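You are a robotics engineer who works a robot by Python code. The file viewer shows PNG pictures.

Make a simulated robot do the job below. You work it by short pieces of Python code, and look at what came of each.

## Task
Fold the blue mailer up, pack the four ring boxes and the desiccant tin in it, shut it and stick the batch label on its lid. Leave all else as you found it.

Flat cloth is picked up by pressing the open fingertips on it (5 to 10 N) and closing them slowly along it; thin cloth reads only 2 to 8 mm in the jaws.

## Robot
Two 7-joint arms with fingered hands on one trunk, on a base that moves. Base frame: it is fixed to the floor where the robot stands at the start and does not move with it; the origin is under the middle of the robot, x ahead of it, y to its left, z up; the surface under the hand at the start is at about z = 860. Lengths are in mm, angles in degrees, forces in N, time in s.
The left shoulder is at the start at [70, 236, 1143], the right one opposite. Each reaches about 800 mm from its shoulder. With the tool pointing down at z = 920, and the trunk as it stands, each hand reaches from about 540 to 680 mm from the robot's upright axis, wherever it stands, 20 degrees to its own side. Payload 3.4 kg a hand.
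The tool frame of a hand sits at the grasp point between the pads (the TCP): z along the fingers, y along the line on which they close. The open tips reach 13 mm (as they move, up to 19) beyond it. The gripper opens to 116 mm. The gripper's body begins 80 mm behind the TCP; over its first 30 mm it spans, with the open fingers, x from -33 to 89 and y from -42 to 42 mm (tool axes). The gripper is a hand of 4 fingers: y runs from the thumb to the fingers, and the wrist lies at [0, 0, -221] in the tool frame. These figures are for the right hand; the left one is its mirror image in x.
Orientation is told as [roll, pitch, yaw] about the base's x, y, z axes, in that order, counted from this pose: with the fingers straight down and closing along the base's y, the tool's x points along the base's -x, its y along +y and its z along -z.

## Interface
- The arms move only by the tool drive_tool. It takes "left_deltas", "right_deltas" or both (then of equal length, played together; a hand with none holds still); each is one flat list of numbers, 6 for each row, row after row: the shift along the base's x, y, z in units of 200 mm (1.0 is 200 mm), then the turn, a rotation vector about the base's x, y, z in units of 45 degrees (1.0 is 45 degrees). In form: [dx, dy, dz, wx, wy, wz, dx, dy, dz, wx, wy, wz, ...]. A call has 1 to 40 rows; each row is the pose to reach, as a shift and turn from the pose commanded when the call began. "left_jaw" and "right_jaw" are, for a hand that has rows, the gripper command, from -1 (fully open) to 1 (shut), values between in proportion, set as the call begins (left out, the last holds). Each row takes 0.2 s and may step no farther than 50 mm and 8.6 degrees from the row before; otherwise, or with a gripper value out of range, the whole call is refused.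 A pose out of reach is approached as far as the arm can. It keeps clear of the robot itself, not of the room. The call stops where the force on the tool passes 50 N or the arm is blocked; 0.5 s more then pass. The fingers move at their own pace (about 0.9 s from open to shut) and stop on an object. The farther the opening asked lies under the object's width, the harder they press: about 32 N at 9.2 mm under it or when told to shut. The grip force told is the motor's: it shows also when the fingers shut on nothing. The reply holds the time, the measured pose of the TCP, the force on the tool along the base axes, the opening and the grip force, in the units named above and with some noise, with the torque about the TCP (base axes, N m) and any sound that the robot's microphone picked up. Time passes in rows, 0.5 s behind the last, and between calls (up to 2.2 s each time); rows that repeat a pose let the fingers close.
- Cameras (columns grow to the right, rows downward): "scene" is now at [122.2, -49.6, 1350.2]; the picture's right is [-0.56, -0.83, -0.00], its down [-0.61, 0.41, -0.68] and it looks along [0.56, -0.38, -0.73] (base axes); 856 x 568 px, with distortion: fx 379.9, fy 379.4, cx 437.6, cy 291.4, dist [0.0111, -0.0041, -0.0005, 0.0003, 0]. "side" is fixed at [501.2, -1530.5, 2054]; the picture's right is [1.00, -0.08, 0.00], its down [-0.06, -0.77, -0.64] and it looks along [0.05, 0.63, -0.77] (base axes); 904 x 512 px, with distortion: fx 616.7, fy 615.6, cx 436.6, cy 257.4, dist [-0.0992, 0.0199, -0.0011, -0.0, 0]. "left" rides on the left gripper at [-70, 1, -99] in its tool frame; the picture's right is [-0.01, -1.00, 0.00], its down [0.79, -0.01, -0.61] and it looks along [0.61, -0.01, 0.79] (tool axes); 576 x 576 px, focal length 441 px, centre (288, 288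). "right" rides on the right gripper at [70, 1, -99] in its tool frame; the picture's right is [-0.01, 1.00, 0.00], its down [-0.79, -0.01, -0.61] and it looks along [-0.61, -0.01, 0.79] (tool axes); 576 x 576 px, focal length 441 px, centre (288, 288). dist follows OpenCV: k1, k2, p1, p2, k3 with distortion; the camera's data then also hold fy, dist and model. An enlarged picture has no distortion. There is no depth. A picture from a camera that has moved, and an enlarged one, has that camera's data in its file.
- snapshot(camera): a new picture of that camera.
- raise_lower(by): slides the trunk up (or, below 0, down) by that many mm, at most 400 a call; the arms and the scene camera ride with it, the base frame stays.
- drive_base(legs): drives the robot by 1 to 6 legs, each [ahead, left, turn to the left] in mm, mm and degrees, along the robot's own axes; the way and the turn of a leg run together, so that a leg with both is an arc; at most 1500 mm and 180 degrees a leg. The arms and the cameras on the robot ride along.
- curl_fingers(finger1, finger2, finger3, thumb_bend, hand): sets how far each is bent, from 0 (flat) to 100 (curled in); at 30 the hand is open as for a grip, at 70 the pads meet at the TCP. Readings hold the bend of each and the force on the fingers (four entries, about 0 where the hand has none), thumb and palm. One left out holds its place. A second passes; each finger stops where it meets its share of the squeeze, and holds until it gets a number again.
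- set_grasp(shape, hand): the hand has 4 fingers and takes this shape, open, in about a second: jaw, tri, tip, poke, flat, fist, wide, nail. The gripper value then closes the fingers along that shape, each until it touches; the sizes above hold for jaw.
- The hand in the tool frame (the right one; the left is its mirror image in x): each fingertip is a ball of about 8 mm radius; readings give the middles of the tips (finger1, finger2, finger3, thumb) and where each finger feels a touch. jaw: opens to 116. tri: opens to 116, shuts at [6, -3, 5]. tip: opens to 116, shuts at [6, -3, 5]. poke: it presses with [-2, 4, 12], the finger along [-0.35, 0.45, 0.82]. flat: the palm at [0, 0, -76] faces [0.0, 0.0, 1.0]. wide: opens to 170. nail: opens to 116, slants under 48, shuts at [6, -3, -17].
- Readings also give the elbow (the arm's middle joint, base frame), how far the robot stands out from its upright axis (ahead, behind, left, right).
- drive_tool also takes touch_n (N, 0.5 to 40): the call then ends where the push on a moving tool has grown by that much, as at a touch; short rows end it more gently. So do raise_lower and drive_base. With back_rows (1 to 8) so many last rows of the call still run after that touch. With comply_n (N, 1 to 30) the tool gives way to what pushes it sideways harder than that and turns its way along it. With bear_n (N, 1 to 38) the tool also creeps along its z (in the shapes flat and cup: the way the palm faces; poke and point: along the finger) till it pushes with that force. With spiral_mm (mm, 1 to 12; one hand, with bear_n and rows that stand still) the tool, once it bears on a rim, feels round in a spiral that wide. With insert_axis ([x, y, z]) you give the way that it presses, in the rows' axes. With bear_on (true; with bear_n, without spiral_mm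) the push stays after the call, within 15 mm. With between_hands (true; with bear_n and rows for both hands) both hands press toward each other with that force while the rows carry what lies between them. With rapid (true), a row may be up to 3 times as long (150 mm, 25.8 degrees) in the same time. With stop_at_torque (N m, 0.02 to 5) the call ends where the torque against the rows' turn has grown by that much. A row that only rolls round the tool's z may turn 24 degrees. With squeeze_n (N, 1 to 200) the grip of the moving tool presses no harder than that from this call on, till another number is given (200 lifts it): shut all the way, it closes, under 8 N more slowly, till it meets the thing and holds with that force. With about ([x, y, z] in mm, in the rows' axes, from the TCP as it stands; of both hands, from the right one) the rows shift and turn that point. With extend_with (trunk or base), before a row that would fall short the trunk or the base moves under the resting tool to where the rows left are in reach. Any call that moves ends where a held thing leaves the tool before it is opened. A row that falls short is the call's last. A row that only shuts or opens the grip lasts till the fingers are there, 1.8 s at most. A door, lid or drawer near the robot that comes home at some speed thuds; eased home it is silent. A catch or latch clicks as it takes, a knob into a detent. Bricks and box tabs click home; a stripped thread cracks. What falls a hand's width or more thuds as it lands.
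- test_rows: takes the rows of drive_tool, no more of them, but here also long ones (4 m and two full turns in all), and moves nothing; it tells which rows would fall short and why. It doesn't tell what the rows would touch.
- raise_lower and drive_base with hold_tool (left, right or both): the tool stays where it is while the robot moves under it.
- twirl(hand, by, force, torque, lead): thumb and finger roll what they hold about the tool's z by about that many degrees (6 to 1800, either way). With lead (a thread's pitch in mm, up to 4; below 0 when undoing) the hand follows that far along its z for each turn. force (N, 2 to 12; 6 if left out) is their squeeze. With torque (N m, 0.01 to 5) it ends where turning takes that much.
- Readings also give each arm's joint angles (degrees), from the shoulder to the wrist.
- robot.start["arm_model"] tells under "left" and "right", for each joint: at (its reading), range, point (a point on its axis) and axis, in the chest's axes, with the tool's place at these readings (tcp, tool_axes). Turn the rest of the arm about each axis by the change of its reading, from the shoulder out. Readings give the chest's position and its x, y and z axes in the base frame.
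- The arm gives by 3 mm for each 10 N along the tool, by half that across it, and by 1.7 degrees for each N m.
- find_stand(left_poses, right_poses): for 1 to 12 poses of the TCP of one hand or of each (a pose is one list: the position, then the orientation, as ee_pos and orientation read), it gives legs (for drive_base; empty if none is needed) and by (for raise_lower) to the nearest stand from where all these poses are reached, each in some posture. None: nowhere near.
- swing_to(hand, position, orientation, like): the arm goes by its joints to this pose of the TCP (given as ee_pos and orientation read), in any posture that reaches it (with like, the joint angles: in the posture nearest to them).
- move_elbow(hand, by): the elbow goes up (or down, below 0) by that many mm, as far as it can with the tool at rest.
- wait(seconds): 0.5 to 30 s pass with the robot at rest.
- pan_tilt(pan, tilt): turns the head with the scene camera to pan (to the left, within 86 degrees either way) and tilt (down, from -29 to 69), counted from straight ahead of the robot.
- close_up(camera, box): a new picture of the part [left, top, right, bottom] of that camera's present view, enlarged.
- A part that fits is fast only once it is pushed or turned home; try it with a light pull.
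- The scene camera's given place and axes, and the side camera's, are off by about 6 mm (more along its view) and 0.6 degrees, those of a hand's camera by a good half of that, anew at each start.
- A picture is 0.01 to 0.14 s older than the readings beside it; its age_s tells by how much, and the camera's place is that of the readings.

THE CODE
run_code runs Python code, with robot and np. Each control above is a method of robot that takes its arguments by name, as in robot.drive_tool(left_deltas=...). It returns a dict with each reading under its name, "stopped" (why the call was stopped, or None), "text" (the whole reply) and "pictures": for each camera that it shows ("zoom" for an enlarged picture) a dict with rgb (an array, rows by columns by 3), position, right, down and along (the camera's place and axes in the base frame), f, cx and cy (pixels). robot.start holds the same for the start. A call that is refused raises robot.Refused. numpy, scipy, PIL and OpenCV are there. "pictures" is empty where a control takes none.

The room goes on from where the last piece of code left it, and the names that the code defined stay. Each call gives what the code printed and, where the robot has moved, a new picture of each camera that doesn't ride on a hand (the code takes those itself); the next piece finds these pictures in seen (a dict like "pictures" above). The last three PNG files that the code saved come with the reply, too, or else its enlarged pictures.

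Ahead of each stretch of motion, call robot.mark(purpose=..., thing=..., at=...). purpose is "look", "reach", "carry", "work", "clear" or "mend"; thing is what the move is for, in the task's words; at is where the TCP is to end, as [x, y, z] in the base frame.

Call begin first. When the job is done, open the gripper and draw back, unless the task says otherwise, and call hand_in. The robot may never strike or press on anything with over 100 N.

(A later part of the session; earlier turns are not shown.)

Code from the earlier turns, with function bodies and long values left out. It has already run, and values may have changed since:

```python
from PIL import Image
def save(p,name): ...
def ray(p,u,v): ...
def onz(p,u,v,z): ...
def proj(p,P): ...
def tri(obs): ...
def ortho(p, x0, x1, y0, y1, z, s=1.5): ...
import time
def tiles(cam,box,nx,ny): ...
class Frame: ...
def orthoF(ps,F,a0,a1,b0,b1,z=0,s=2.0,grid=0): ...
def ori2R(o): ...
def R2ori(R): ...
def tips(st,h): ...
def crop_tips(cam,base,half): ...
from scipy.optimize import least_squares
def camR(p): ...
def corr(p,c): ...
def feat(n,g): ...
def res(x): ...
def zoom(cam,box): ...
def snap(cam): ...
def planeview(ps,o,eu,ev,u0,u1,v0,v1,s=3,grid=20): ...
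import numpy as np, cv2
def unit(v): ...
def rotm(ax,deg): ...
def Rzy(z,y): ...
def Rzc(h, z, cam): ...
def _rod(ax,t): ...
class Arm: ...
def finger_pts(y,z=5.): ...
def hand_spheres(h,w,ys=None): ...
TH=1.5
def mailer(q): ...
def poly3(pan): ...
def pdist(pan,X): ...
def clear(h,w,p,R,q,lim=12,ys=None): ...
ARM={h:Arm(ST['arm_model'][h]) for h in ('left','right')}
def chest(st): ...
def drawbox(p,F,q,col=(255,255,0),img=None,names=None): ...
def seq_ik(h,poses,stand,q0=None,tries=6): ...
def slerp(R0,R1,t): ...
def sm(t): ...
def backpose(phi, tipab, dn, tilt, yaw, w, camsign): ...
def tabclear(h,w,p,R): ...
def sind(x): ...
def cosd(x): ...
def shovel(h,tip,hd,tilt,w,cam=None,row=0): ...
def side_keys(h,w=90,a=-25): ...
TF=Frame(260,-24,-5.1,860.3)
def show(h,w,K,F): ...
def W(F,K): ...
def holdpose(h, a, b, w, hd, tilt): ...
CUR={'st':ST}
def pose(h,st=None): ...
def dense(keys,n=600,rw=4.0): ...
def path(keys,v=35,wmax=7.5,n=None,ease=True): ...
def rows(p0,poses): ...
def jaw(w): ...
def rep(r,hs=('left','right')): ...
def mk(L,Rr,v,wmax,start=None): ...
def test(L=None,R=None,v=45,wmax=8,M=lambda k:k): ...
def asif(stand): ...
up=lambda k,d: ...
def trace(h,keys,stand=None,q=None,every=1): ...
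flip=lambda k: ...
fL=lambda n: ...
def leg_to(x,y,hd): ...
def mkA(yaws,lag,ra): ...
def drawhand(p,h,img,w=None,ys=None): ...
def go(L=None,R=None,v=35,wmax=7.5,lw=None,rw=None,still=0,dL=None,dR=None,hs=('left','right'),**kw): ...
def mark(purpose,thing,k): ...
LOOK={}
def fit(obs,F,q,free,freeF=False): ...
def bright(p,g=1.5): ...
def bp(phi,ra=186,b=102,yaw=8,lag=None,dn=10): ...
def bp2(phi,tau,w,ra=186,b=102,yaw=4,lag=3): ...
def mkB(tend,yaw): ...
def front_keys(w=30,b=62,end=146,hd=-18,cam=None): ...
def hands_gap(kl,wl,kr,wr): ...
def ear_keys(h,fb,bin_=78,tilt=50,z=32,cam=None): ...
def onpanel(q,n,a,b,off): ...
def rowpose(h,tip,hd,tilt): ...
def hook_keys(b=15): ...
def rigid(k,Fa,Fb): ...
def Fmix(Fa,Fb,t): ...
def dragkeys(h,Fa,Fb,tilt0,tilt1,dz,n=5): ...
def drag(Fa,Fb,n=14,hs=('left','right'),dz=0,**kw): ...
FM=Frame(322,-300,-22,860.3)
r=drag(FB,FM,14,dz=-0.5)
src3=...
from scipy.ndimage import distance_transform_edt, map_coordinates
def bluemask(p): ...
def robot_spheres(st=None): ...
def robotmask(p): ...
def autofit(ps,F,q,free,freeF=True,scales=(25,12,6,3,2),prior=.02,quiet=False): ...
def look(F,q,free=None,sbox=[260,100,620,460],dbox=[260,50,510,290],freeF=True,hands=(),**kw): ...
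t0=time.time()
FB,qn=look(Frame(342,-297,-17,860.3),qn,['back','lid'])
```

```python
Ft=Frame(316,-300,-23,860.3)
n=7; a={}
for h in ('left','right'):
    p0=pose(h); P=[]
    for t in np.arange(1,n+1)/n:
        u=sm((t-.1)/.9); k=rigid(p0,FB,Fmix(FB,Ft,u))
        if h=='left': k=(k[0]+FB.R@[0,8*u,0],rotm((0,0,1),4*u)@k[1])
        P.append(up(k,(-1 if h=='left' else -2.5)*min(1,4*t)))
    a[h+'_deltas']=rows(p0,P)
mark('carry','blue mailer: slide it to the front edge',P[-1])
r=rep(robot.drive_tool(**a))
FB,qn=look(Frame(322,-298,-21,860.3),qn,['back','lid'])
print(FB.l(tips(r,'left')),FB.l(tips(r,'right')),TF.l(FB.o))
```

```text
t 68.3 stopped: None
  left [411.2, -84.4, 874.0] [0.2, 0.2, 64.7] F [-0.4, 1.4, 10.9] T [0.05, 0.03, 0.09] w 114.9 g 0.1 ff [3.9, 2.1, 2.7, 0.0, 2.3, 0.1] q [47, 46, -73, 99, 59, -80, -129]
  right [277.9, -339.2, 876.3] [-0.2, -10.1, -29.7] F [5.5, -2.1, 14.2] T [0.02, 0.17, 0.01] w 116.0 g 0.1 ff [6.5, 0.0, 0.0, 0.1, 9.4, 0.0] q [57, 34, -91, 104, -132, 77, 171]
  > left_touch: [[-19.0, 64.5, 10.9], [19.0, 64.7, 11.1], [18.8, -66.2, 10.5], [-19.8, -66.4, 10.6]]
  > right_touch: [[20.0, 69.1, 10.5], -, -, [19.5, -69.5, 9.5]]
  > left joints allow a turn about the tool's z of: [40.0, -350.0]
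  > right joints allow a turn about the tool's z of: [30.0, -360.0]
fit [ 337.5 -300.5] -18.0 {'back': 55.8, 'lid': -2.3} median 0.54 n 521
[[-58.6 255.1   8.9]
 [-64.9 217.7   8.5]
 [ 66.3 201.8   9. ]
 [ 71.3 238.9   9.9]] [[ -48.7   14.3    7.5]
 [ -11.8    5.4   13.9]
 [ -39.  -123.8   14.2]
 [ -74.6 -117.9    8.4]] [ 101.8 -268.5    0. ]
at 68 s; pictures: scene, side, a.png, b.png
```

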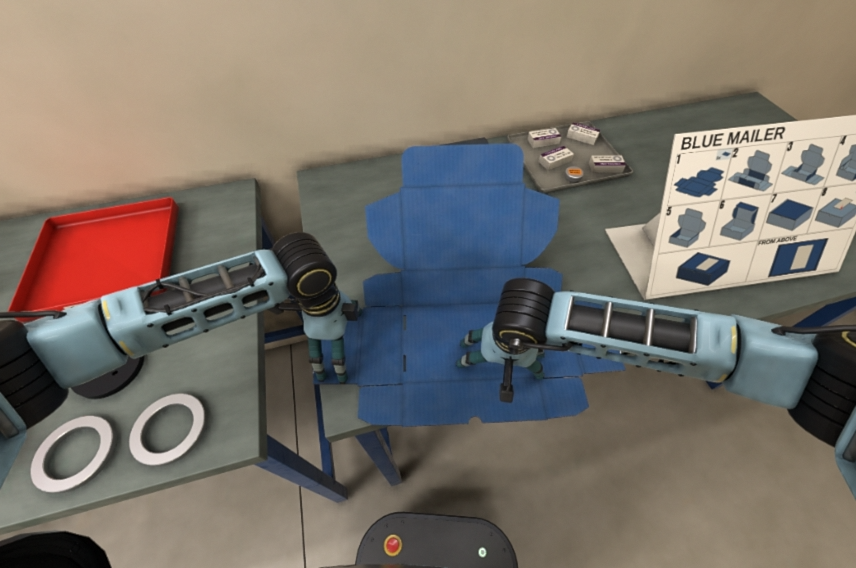

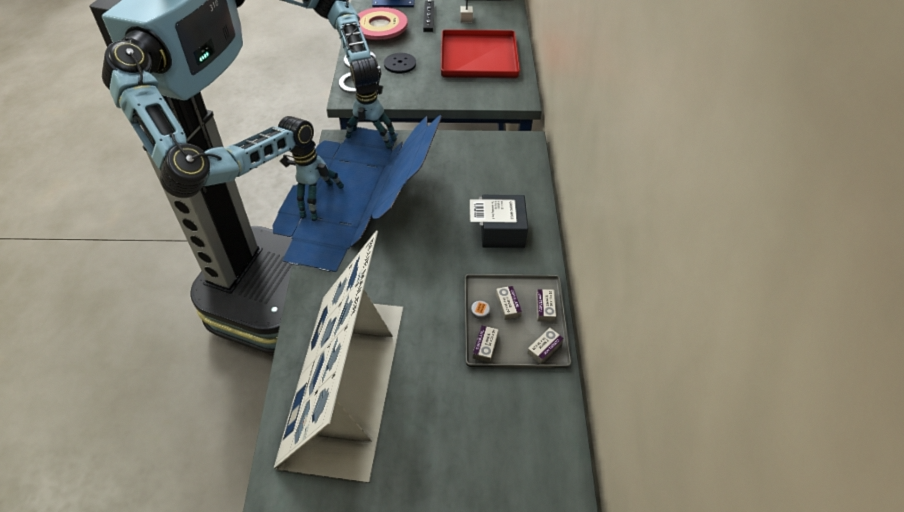

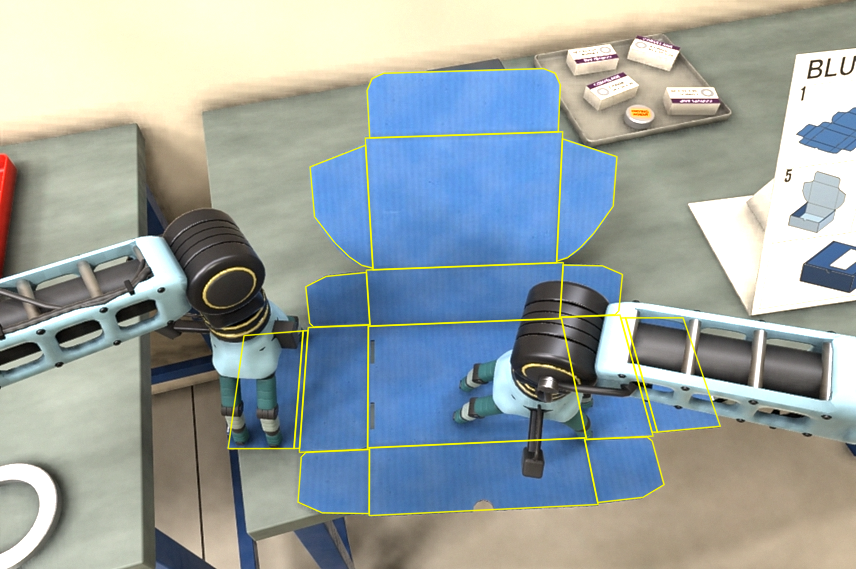

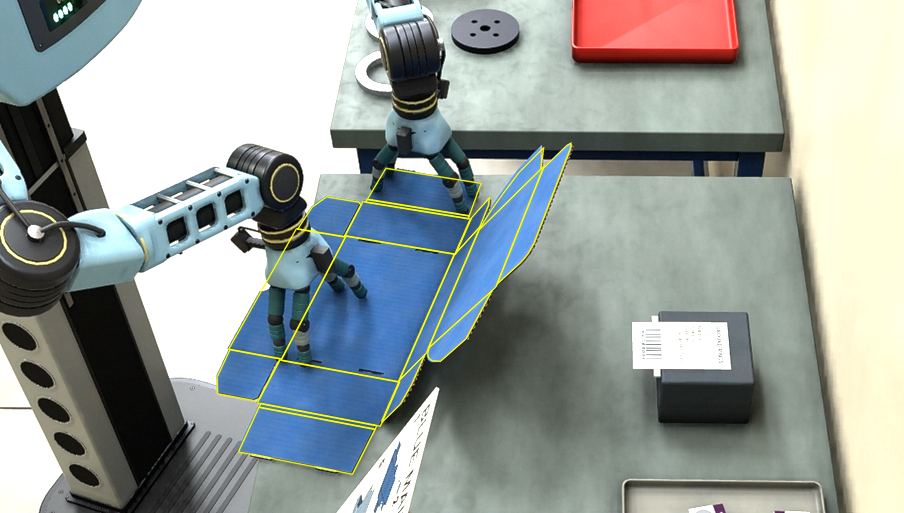

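```python
def hook_keys(b=-25,hd=4):
    out=[]
    for th,ld,tilt,dep,gap in ((56,-2,42,-12,26),(56,-2,40,14,12),(56,-2,39,30,2),(64,0,31,29,-2),(76,2,22,26,-1),(90,4,13,24,0)):
        q={'back':th,'lid':ld}; E=onpanel(q,'tuck',369,b,-1); z=np.array([sind(tilt),0,-cosd(tilt)]); n=np.array([cosd(tilt),0,sind(tilt)])
        out.append((rowpose('right',E+n*(9.5+gap)+z*dep,hd,tilt),q))
    for th,ld,r,tilt in ((103,7,266,5),(115,11,260,0),(123,13,243,0),(127,13,200,0),(131,12,150,0),(138,8,100,0),(147,0,62,0),(155,0,59,0),(163,0,58,0)):
        q={'back':th,'lid':ld}; n='tuck' if r>224.6 else 'lid' if r>73 else 'back'
        out.append((rowpose('right',onpanel(q,n,78+r,b+min(30,(th-103)),-9.5),hd*(th<120),tilt),q))
    return out
HK=hook_keys(); show('right',60,HK[:7],FB)
pl=pose('left'); Tl=tips(CUR['st'],'left'); piv=(Tl[0]+Tl[3])/2; Q=rotm(Tl[3]-Tl[0],-7); pl2=(Q@(pl[0]-piv)+piv,Q@pl[1])
for k in (pl,pl2): print([{n:v for n,v in clear('left',116,FB.l(k[0]),FB.R.T@k[1],{'back':t,'lid':l},14).items() if n in('wingL','earBL')} for t,l in ((103,7),(115,11),(125,13),(140,6),(163,0))])
pr=pose('right')
pre=[up(pr,25),(FB.w([10,-40,150]),FB.R@rowpose('right',[0,0,0],0,15)[1]),(FB.w([130,-30,262]),FB.R@rowpose('right',[0,0,0],4,32)[1])]
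PP=path([pr]+pre+W(FB,[k[0] for k in HK[:3]]),30)
print([clear('right',60,FB.l(p),FB.R.T@R,qn,15) for p,R in PP[3:]])
test(R=pre+W(FB,[k[0] for k in HK]))
```

```text
[276.5 -24.3 287.3] {'back': 56, 'lid': -2} {} {}
[284.2 -24.2 257.3] {'back': 56, 'lid': -2} {} {}
[286.9 -24.2 238. ] {'back': 56, 'lid': -2} {'tuck': (-0.7, 'f1 dist')} {}
[241.3 -24.1 256.1] {'back': 64, 'lid': 0} {'tuck': (-4.8, 'f1 dist')} {}
[175.1 -23.9 276.7] {'back': 76, 'lid': 2} {'tuck': (-3.6, 'f1 dist')} {}
[ 95.7 -23.8 280.4] {'lid': 4} {'tuck': (-2.4, 'f1 dist')} {}
[ 22.9 -23.7 264.4] {'back': 103, 'lid': 7} {'tuck': (-2.4, 'f1 tip')} {}
[{'earBL': (3.8, 'f3 prox')}, {'earBL': (-0.3, 'f3 prox'), 'wingL': (-0.8, 'block')}, {'earBL': (0.3, 'f3 dist'), 'wingL': (4.4, 'block')}, {'earBL': (0.2, 'f3 tip')}, {'earBL': (0.6, 'f3 tip')}]
[{'earBL': (3.6, 'f3 tip')}, {'earBL': (1.7, 'f3 tip'), 'wingL': (13.3, 'block')}, {'earBL': (0.6, 'f3 tip')}, {'earBL': (0.3, 'f3 tip')}, {'earBL': (2.9, 'f3 tip')}]
[{}, {}, {}, {}, {}, {}, {}, {}, {}, {}, {}, {}, {}, {}, {'tuck': (4.9, 'f1 dist')}, {'tuck': (-1.5, 'f1 dist')}]
every row is in reach
right fingertips at the last pose, as now bent (base frame): [[383.0, -240.0, 883.0], [418.0, -253.0, 882.0], [377.0, -379.0, 882.0], [342.0, -368.0, 882.0]]
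at 68 s; pictures: scene, side
```

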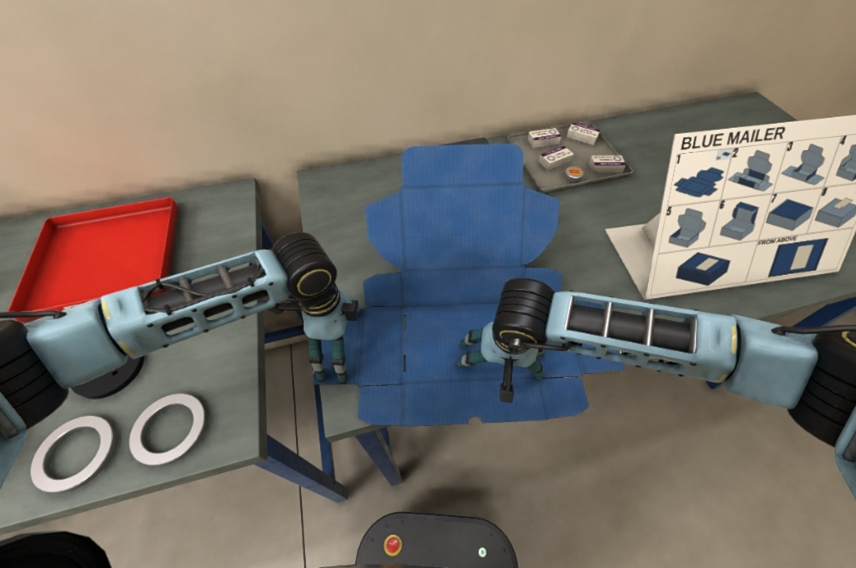

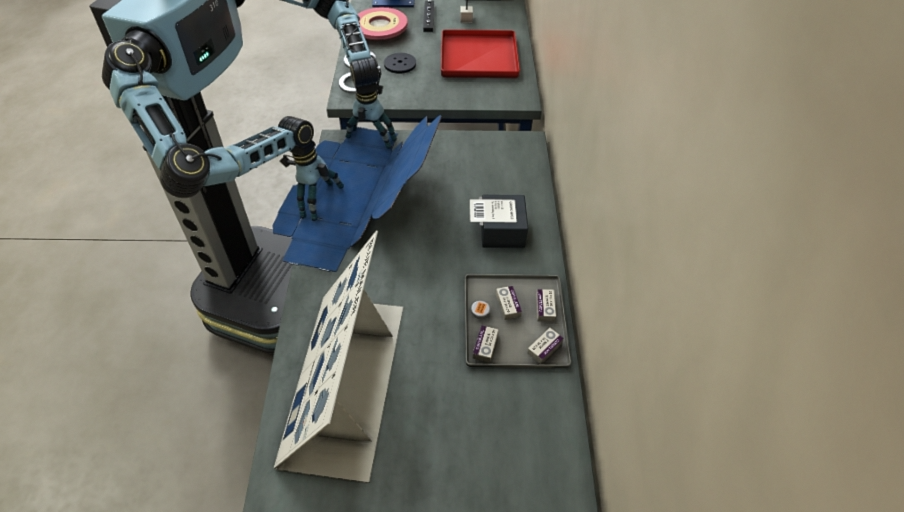

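```python
hLw=W(FB,[(np.array([0,238,11.3]),Rzc('left',(0,0,-1),(0,1,0)))])[0]; pl=pose('left')
mark('reach','blue mailer: hold its left wing down',hLw)
r=go(L=[up(pl,5),up(hLw,7),up(hLw,2.7-2.7)],v=7,hs=('left',))
HK=hook_keys(-14,1); pr=pose('right')
pre=[up(pr,25),(FB.w([10,-35,150]),FB.R@rowpose('right',[0,0,0],0,15)[1]),(FB.w([130,-20,262]),FB.R@rowpose('right',[0,0,0],2,32)[1])]
K=pre+W(FB,[k[0] for k in HK[:3]]); t=robot.test_rows(right_deltas=rows(pr,K+W(FB,[k[0] for k in HK[3:]])))['text']; print(t[:200])
if t.startswith('every'):
    mark('reach','blue mailer: top edge of its lid',K[-1])
    r=go(R=K,v=[15,30,42,42,30,18,10])
    F_,q_=look(FB,qn,['back','lid'],hands=('right',))
```

```text
rows 5
t 69.9 stopped: None
  left [410.1, -74.3, 874.7] [0.1, 0.1, 71.4] F [4.2, -1.8, 14.5] T [-0.01, 0.21, -0.18] w 115.5 g 0.2 ff [4.0, 5.8, 3.2, 0.0, 2.4, 0.1] q [47, 48, -74, 100, 59, -79, -122]
  > left_touch: [[-19.7, 65.0, 10.7], [18.7, 64.7, 10.9], [18.7, -66.9, 10.9], [-19.3, -67.5, 10.1]]
  > right_touch: [[20.8, 70.5, 10.3], -, -, [20.9, -68.7, 9.7]]
  > left joints allow a turn about the tool's z of: [50.0, -350.0]
every row is in reach
right fingertips at the last pose, as now bent (base frame): [[387.0, -230.0, 882.0], [422.0, -243.0, 882.0], [381.0, -368.0, 883.0], [346.0, -357.0, 883.0]]
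rows 18
t 73.9 stopped: None
  left [410.3, -74.2, 874.6] [-0.1, 0.1, 71.7] F [3.1, -0.9, 16.3] T [0.02, 0.13, -0.12] w 115.8 g 0.1 ff [4.3, 4.8, 3.5, 0.0, 3.2, 0.1] q [47, 48, -74, 101, 59, -79, -122]
  right [604.4, -405.1, 1093.5] [0.1, -39.1, -17.5] F [3.9, -1.4, 5.4] T [0.23, 0.1, -0.15] w 115.8 g 0.1 ff [5.3, 0.0, 0.1, 0.0, 1.0, 0.1] q [82, -4, -77, 32, -127, 57, 125]
  > left_touch: [[-19.9, 66.6, 11.1], [19.2, 66.2, 11.3], [19.2, -66.4, 10.6], [-17.8, -66.4, 11.2]]
  > right_touch: [[24.8, 59.1, -19.8], -, -, [26.5, -59.7, -21.1]]
  > right joints allow a turn about the tool's z of: [50.0, -300.0]
fit [ 337.4 -299.9] -18.1 {'back': 54.9, 'lid': -1.5} median 0.53 n 541
at 74 s; pictures: scene, side, a.png, b.png
```

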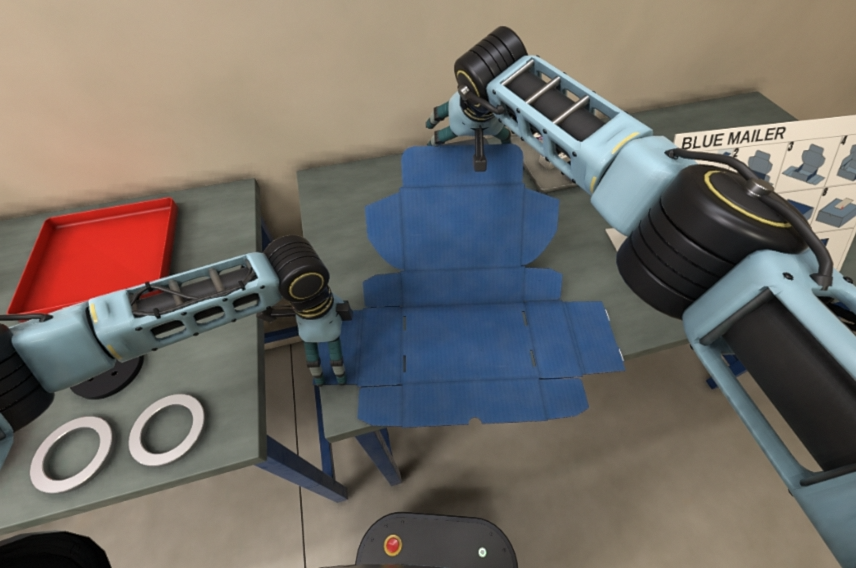

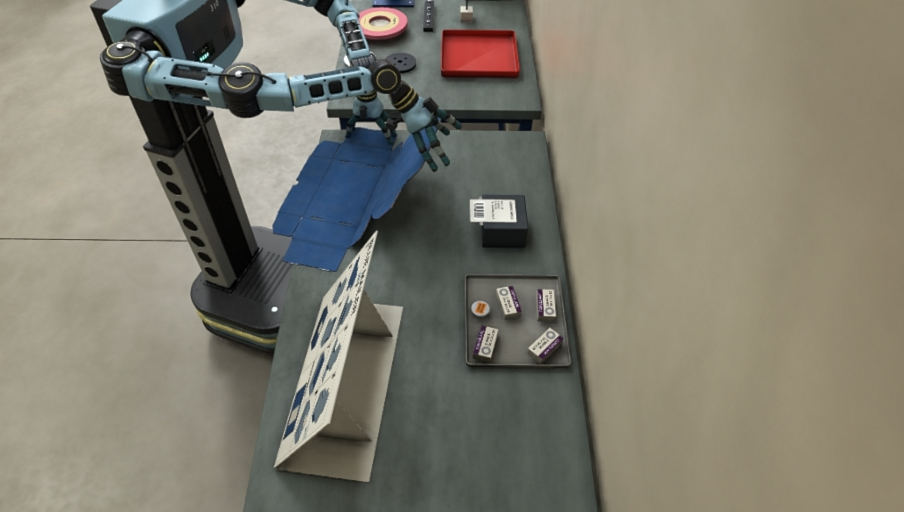

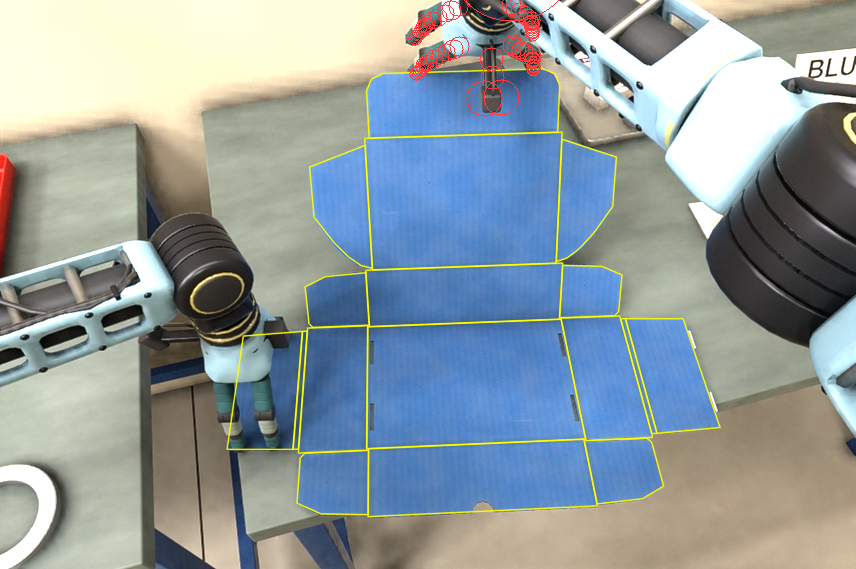

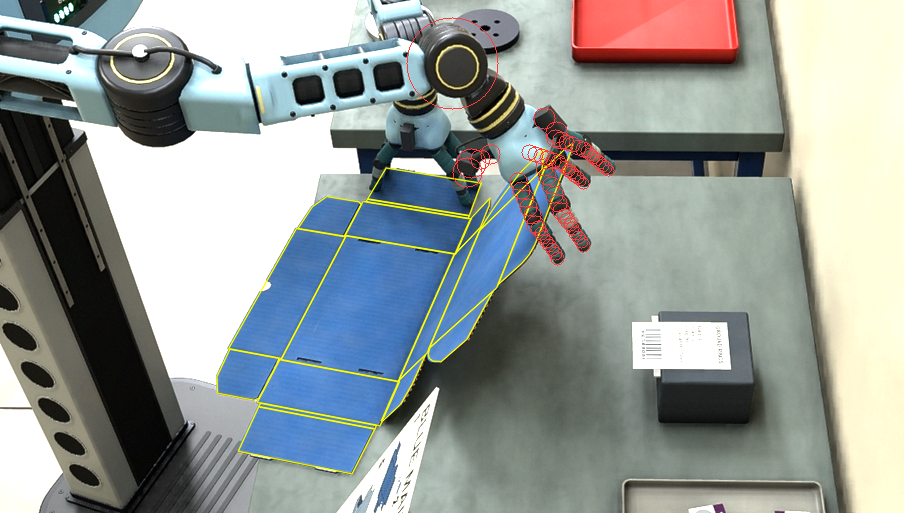

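```python
def hook2(b=-14,hd=0):
    out=[]
    for th,ld,tilt,dep,gap in ((58,-1,36,25,1),(65,0,30,24,0),(76,2,21,23,0),(90,4,12,22,0)):
        q={'back':th,'lid':ld}; E=onpanel(q,'tuck',369,b,-1); z=np.array([sind(tilt),0,-cosd(tilt)]); n=np.array([cosd(tilt),0,sind(tilt)])
        out.append((rowpose('right',E+n*(9.5+gap)+z*dep,hd,tilt),q))
    for th,ld,r,tilt in ((103,7,266,5),(115,11,258,0),(123,12,240,0),(127,12,200,0),(131,11,150,0),(138,7,100,0),(146,0,62,0),(155,0,59,0),(164,0,58,0)):
        q={'back':th,'lid':ld}; n='tuck' if r>224.6 else 'lid' if r>73 else 'back'
        out.append((rowpose('right',onpanel(q,n,78+r,b+min(14,(th-103)),-9.0),hd,tilt),q))
    return out
HK=hook2(); KW=W(FB,[k[0] for k in HK])
mark('work','blue mailer: overfold the back wall',KW[-1])
r=go(R=KW[:8],v=[12,15,22,25,25,25,22,20,18])
F_,q_=look(FB,{'back':127,'lid':12},['back','lid','tuck'],freeF=True,sbox=[260,160,640,540],dbox=[220,50,470,290])
```

```text
rows 22
t 79.7 stopped: None
  left [410.0, -74.1, 874.7] [-0.1, 0.0, 71.8] F [1.5, -0.6, 16.2] T [0.04, 0.17, -0.07] w 115.4 g 0.1 ff [5.2, 4.3, 3.8, 0.1, 2.9, 0.0] q [47, 48, -74, 100, 59, -79, -122]
  right [303.2, -285.6, 1013.8] [0.0, -0.3, -18.1] F [0.6, -0.2, 1.3] T [0.0, -0.02, 0.0] w 116.1 g 0.1 ff [0.3, 0.0, 0.0, 0.1, 0.2, 0.1] q [71, 24, -81, 102, -107, 94, 160]
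  > left_touch: [[-19.0, 66.4, 10.8], [19.4, 66.0, 10.6], [19.2, -66.0, 10.5], [-18.8, -65.5, 11.5]]
  > right_touch: [[24.2, 65.3, 9.5], -, -, -]
  > right joints allow a turn about the tool's z of: [10.0, -330.0]
fit [ 336.9 -299.5] -18.0 {'back': 136.1, 'lid': -1.1, 'tuck': 0.5} median 0.66 n 523
at 80 s; pictures: scene, side, a.png, b.png
```

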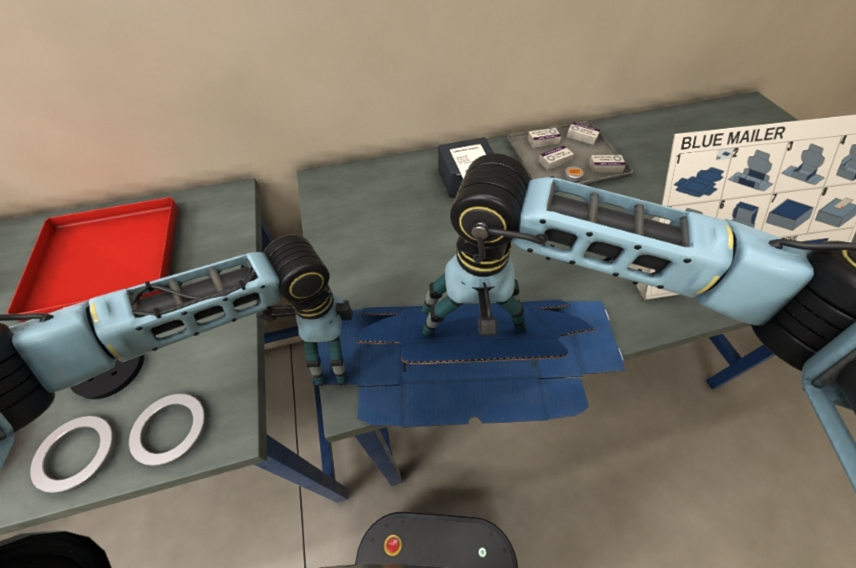

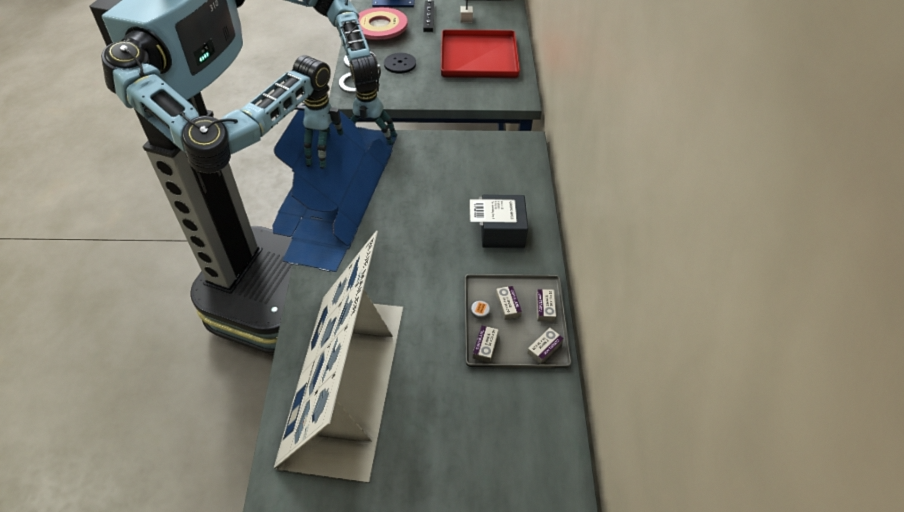

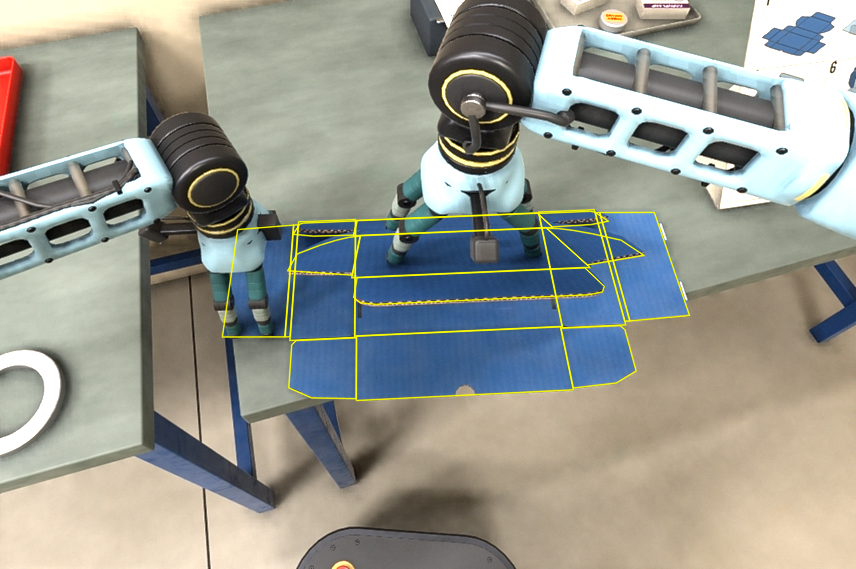

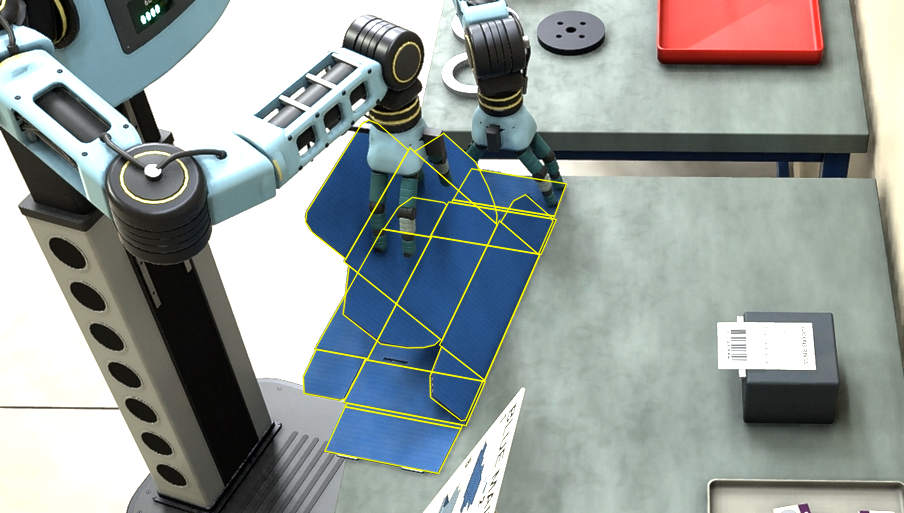

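```python
def bk(th,r,tilt=0,b=0):
    q={'back':th}; n='tuck' if r>224.6 else 'lid' if r>73 else 'back'
    return W(FB,[rowpose('right',onpanel(q,n,78+r,b,-8.5),0,tilt)])[0]
K=[bk(137,150),bk(141,100),bk(148,64),bk(157,60),bk(166,59)]
r=go(R=K,v=[22,22,20,10,5,4],still=3)
F_,q_=look(FB,{'back':164,'lid':0},['back','lid'],freeF=True,sbox=[260,200,640,540],dbox=[220,50,470,290])
```

```text
rows 16
t 83.5 stopped: None
  left [408.2, -72.5, 874.1] [-0.1, 0.1, 72.1] F [3.3, -0.9, 12.2] T [0.03, 0.14, 0.1] w 115.9 g 0.2 ff [3.3, 4.5, 1.8, 0.0, 2.6, 0.0] q [47, 47, -74, 100, 59, -79, -122]
  right [375.3, -313.8, 908.6] [0.0, 1.5, -17.9] F [-5.7, -2.9, 41.3] T [0.16, 0.99, 0.0] w 116.1 g 0.1 ff [20.0, 0.0, 0.0, 0.1, 21.3, 0.0] q [65, 11, -85, 67, -111, 81, 140]
  > left_touch: [[-18.1, 65.8, 11.5], [18.5, 64.5, 11.2], [18.8, -64.7, 11.3], [-18.4, -65.7, 10.9]]
  > right_touch: [[23.6, 76.4, 8.3], -, -, [22.7, -76.3, 9.1]]
  > right joints allow a turn about the tool's z of: [30.0, -310.0]
fit [ 337.3 -299.7] -18.0 {'back': -515.8, 'lid': 404.1} median 0.57 n 453
at 84 s; pictures: scene, side, a.png, b.png
```

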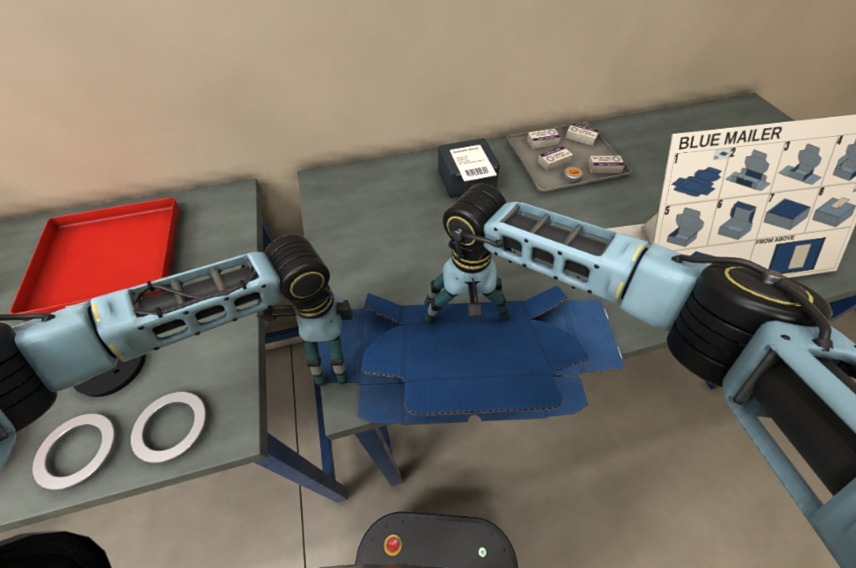

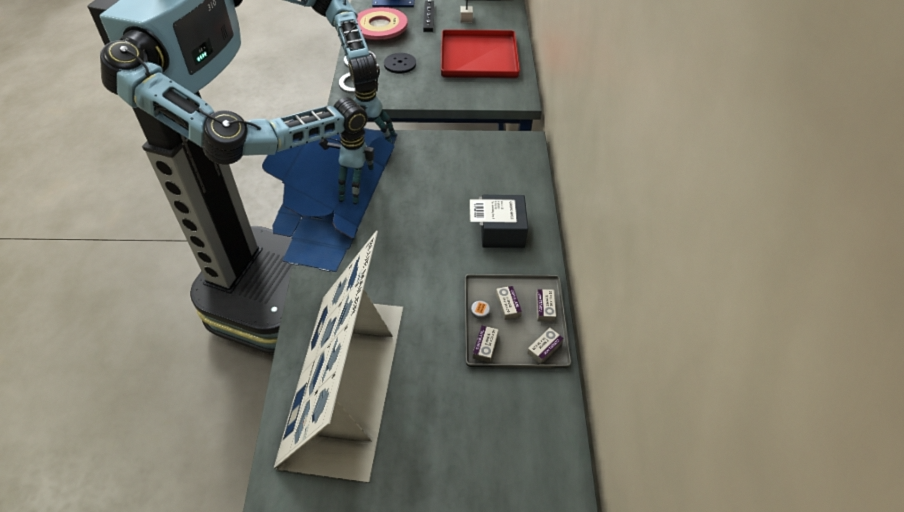

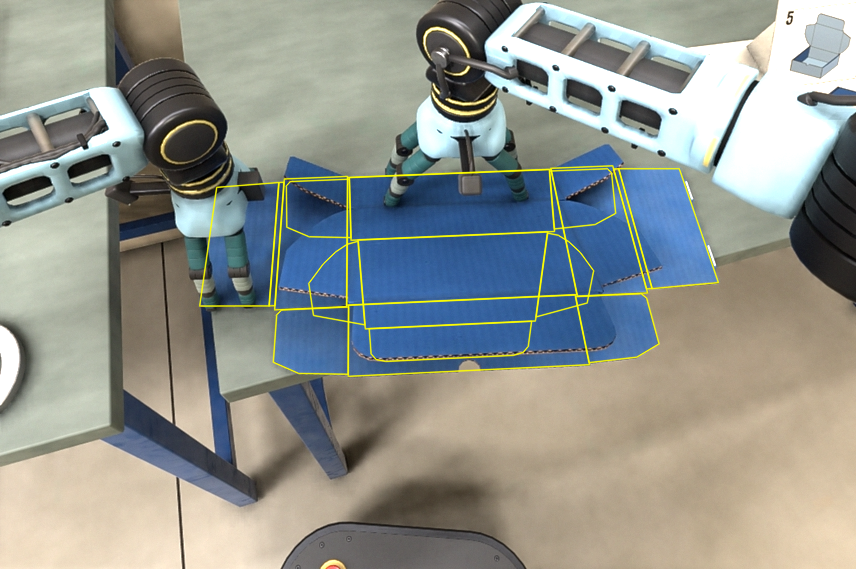

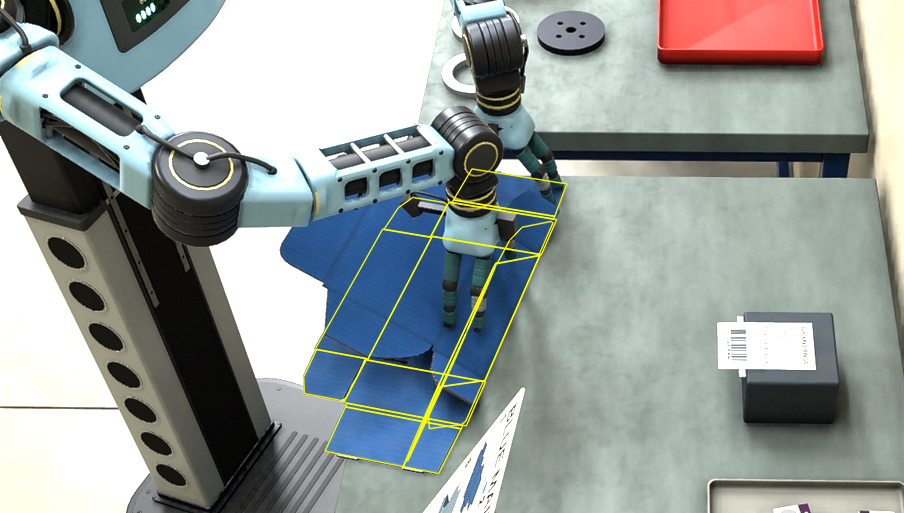

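```python
def hk(th,tilt,dep=22,gap=0,b=0):
    q={'back':th}; E=onpanel(q,'tuck',369,b,-1); z=np.array([sind(tilt),0,-cosd(tilt)]); n=np.array([cosd(tilt),0,sind(tilt)])
    return W(FB,[rowpose('right',E+n*(9.5+gap)+z*dep,0,tilt)])[0]
pc=snap('right'); Image.fromarray(bright(pc,1.6)).save('c.png')
K=[bk(142,62),bk(138,100),bk(135,150),bk(133,200),bk(126,250),bk(114,263),bk(103,267,5),hk(92,12),hk(84,16)]
mark('work','blue mailer: let the back wall rise',K[-1])
r=go(R=K,v=[10,12,25,28,28,28,28,22,14,8])
F_,q_=look(FB,{'back':85,'lid':0},['back','lid','earBL','earBR'],freeF=True,hands=('right',))
```

```text
rows 22
t 90.8 stopped: None
  left [408.8, -73.2, 873.8] [-0.1, 0.0, 71.8] F [-3.0, 1.6, 17.3] T [0.11, 0.06, -0.08] w 115.9 g 0.1 ff [5.0, 3.8, 2.9, 0.0, 5.1, 0.0] q [47, 48, -74, 101, 59, -79, -122]
  right [472.6, -345.9, 1126.1] [-0.6, -17.2, -17.7] F [0.2, 0.3, 0.4] T [-0.01, -0.01, -0.03] w 115.3 g 0.0 ff [0.0, 0.0, 0.0, 0.0, 0.0, 0.1] q [86, 10, -78, 68, -111, 89, 139]
  > left_touch: [[-19.0, 65.9, 11.7], [19.3, 66.5, 10.4], [18.9, -65.9, 10.4], [-19.6, -66.3, 11.0]]
  > right joints allow a turn about the tool's z of: [50.0, -310.0]
fit [ 336.3 -299.4] -18.4 {'back': 87.4, 'lid': 1.2, 'earBL': -21.3, 'earBR': 0.5} median 0.9 n 621
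at 91 s; pictures: scene, side, c.png, a.png, b.png
```

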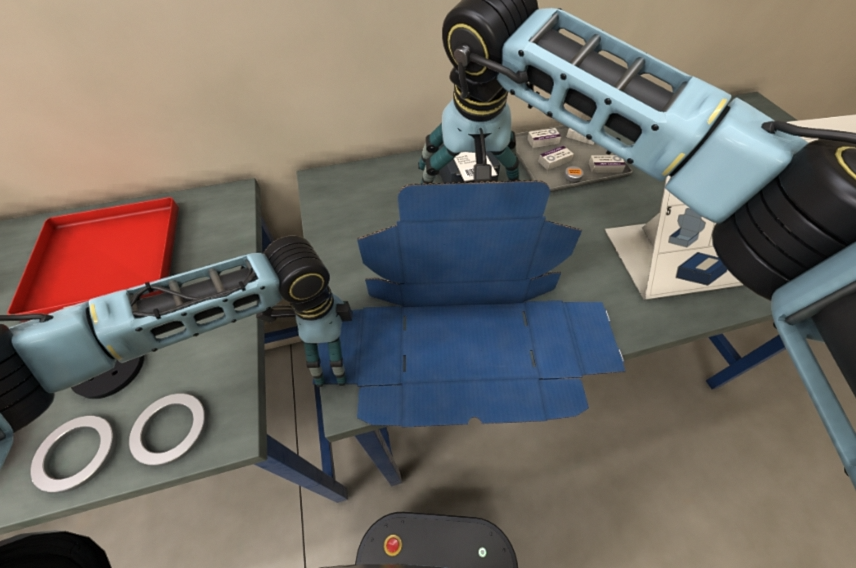

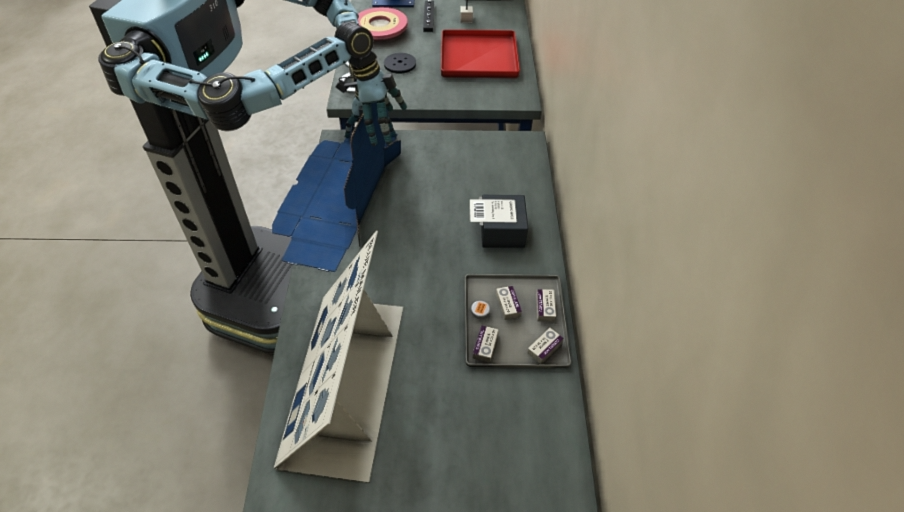

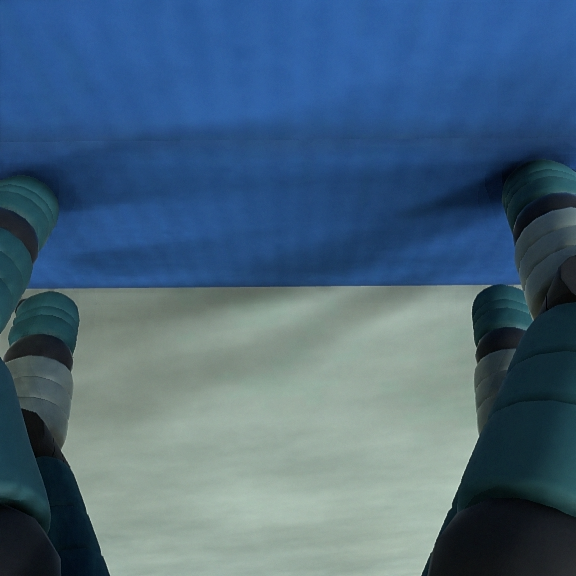

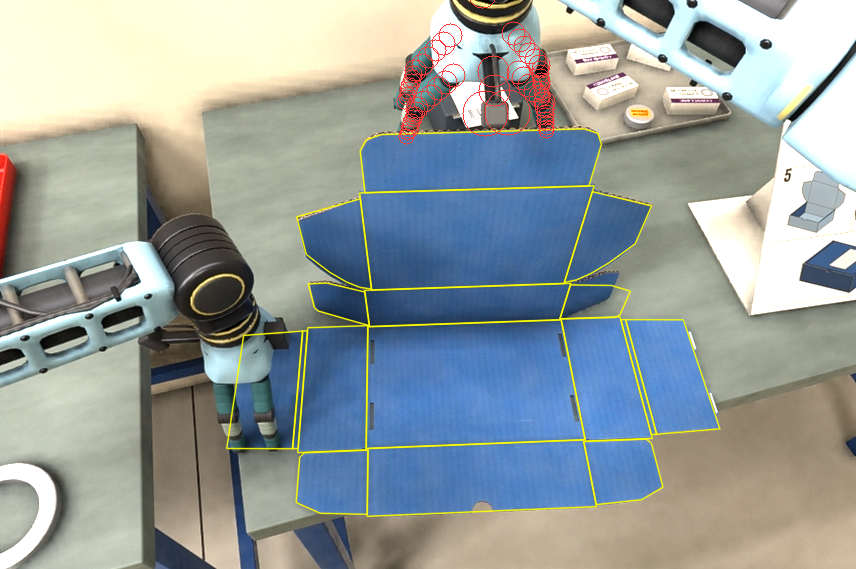

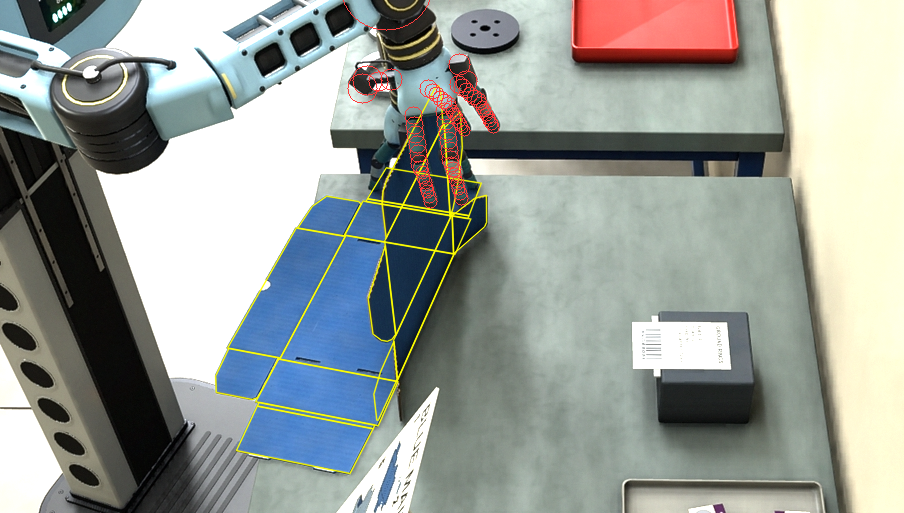

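```python
FB=F_; qn={'back':88,'lid':0.5,'earBL':-21,'earBR':-21}
pr=pose('right'); Rv=Rzc('right',(0,0,-1),(-1,0.06,0))
hR=W(FB,[(np.array([17,-42,14.0]),Rv)])[0]
K=[(pr[0]+FB.R@[-3,0,38],pr[1]),(FB.w([75,-15,326]),slerp(pr[1],hR[1],.4)),(FB.w([20,-30,305]),slerp(pr[1],hR[1],.7)),(FB.w([10,-40,200]),hR[1]),up(hR,25),up(hR,2)]
PP=path([pr]+K,30); print([clear('right',116,FB.l(p),FB.R.T@R,qn,9) for p,R in PP])
t=robot.test_rows(right_deltas=rows(pr,K))['text']; print(t[:200])
```

```text
[{}, {}, {}, {}, {}, {}, {}, {}, {}, {}, {}, {}, {}, {}, {}, {'lid': (8.5, 'block')}, {'base': (0.0, 'f1 tip'), 'lid': (8.2, 'block'), 'outR': (5.0, 'f3 tip')}]
every row is in reach
right fingertips at the last pose, as now bent (base frame): [[348.0, -275.0, 871.0], [383.0, -290.0, 870.0], [333.0, -412.0, 870.0], [299.0, -398.0, 870.0]]
at 91 s; pictures: scene, side
```

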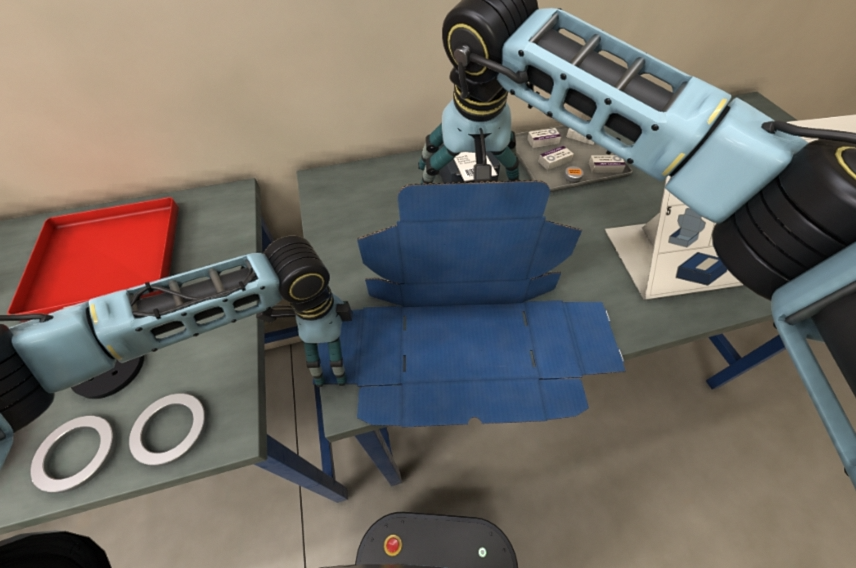

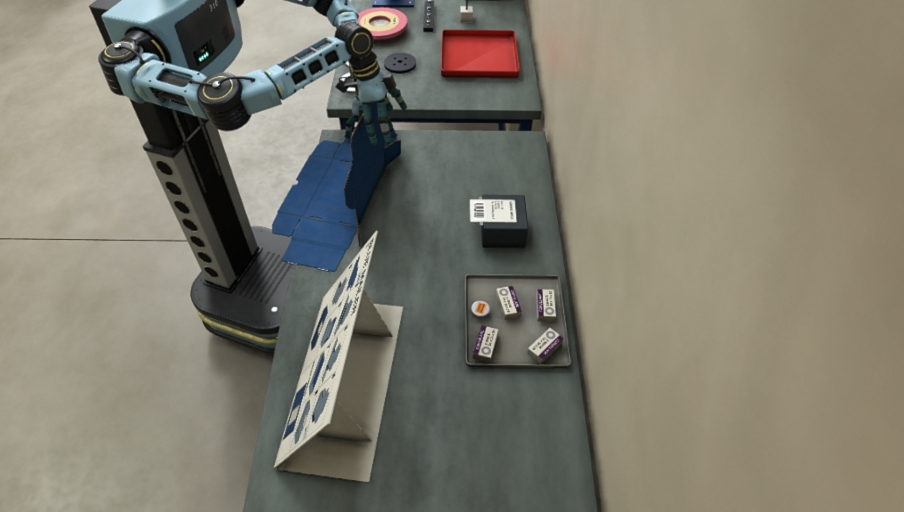

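```python
K[-1]=up(hR,-2.5); K.insert(-1,up(hR,6))
mark('reach','blue mailer: hold its base down',hR)
r=go(R=K,v=[15,22,32,38,42,22,8,4],dL=[0,0,1.2],still=1)
print(FB.l(tips(r,'right')))
F_,q_=look(FB,qn,['back','lid','earBL'])
```

```text
rows 20
t 95.4 stopped: None
  left [409.0, -74.4, 873.0] [0.0, 0.1, 71.7] F [1.0, -0.2, 12.3] T [0.14, 0.32, -0.03] w 113.7 g 0.1 ff [5.3, 3.2, 2.5, 0.1, 1.3, 0.1] q [47, 48, -74, 100, 59, -79, -122]
  right [340.1, -344.7, 872.9] [0.4, -0.2, -22.1] F [-1.9, -0.8, 9.3] T [0.0, 0.06, 0.03] w 114.6 g 0.1 ff [3.0, 1.6, 1.7, 0.1, 2.6, 0.0] q [62, 21, -88, 78, -114, 76, 146]
  > left_touch: [[-19.0, 66.4, 11.0], [19.1, 65.4, 11.5], [19.4, -65.2, 10.9], [-18.9, -66.0, 10.7]]
  > right_touch: [[19.3, 65.7, 10.2], [-18.5, 65.8, 11.2], [-19.1, -67.3, 10.6], [19.0, -66.4, 10.1]]
  > left joints allow a turn about the tool's z of: [50.0, -350.0]
  > right joints allow a turn about the tool's z of: [30.0, -320.0]
[[   3.1   26.1    8.2]
 [  41.5   22.9    7.8]
 [  31.7 -110.6    7.7]
 [  -4.9 -108.5    8.4]]
fit [ 335.9 -300.3] -18.3 {'back': 91.0, 'lid': -3.4, 'earBL': -23.9, 'earBR': -21} median 0.94 n 521
at 95 s; pictures: scene, side, a.png, b.png
```

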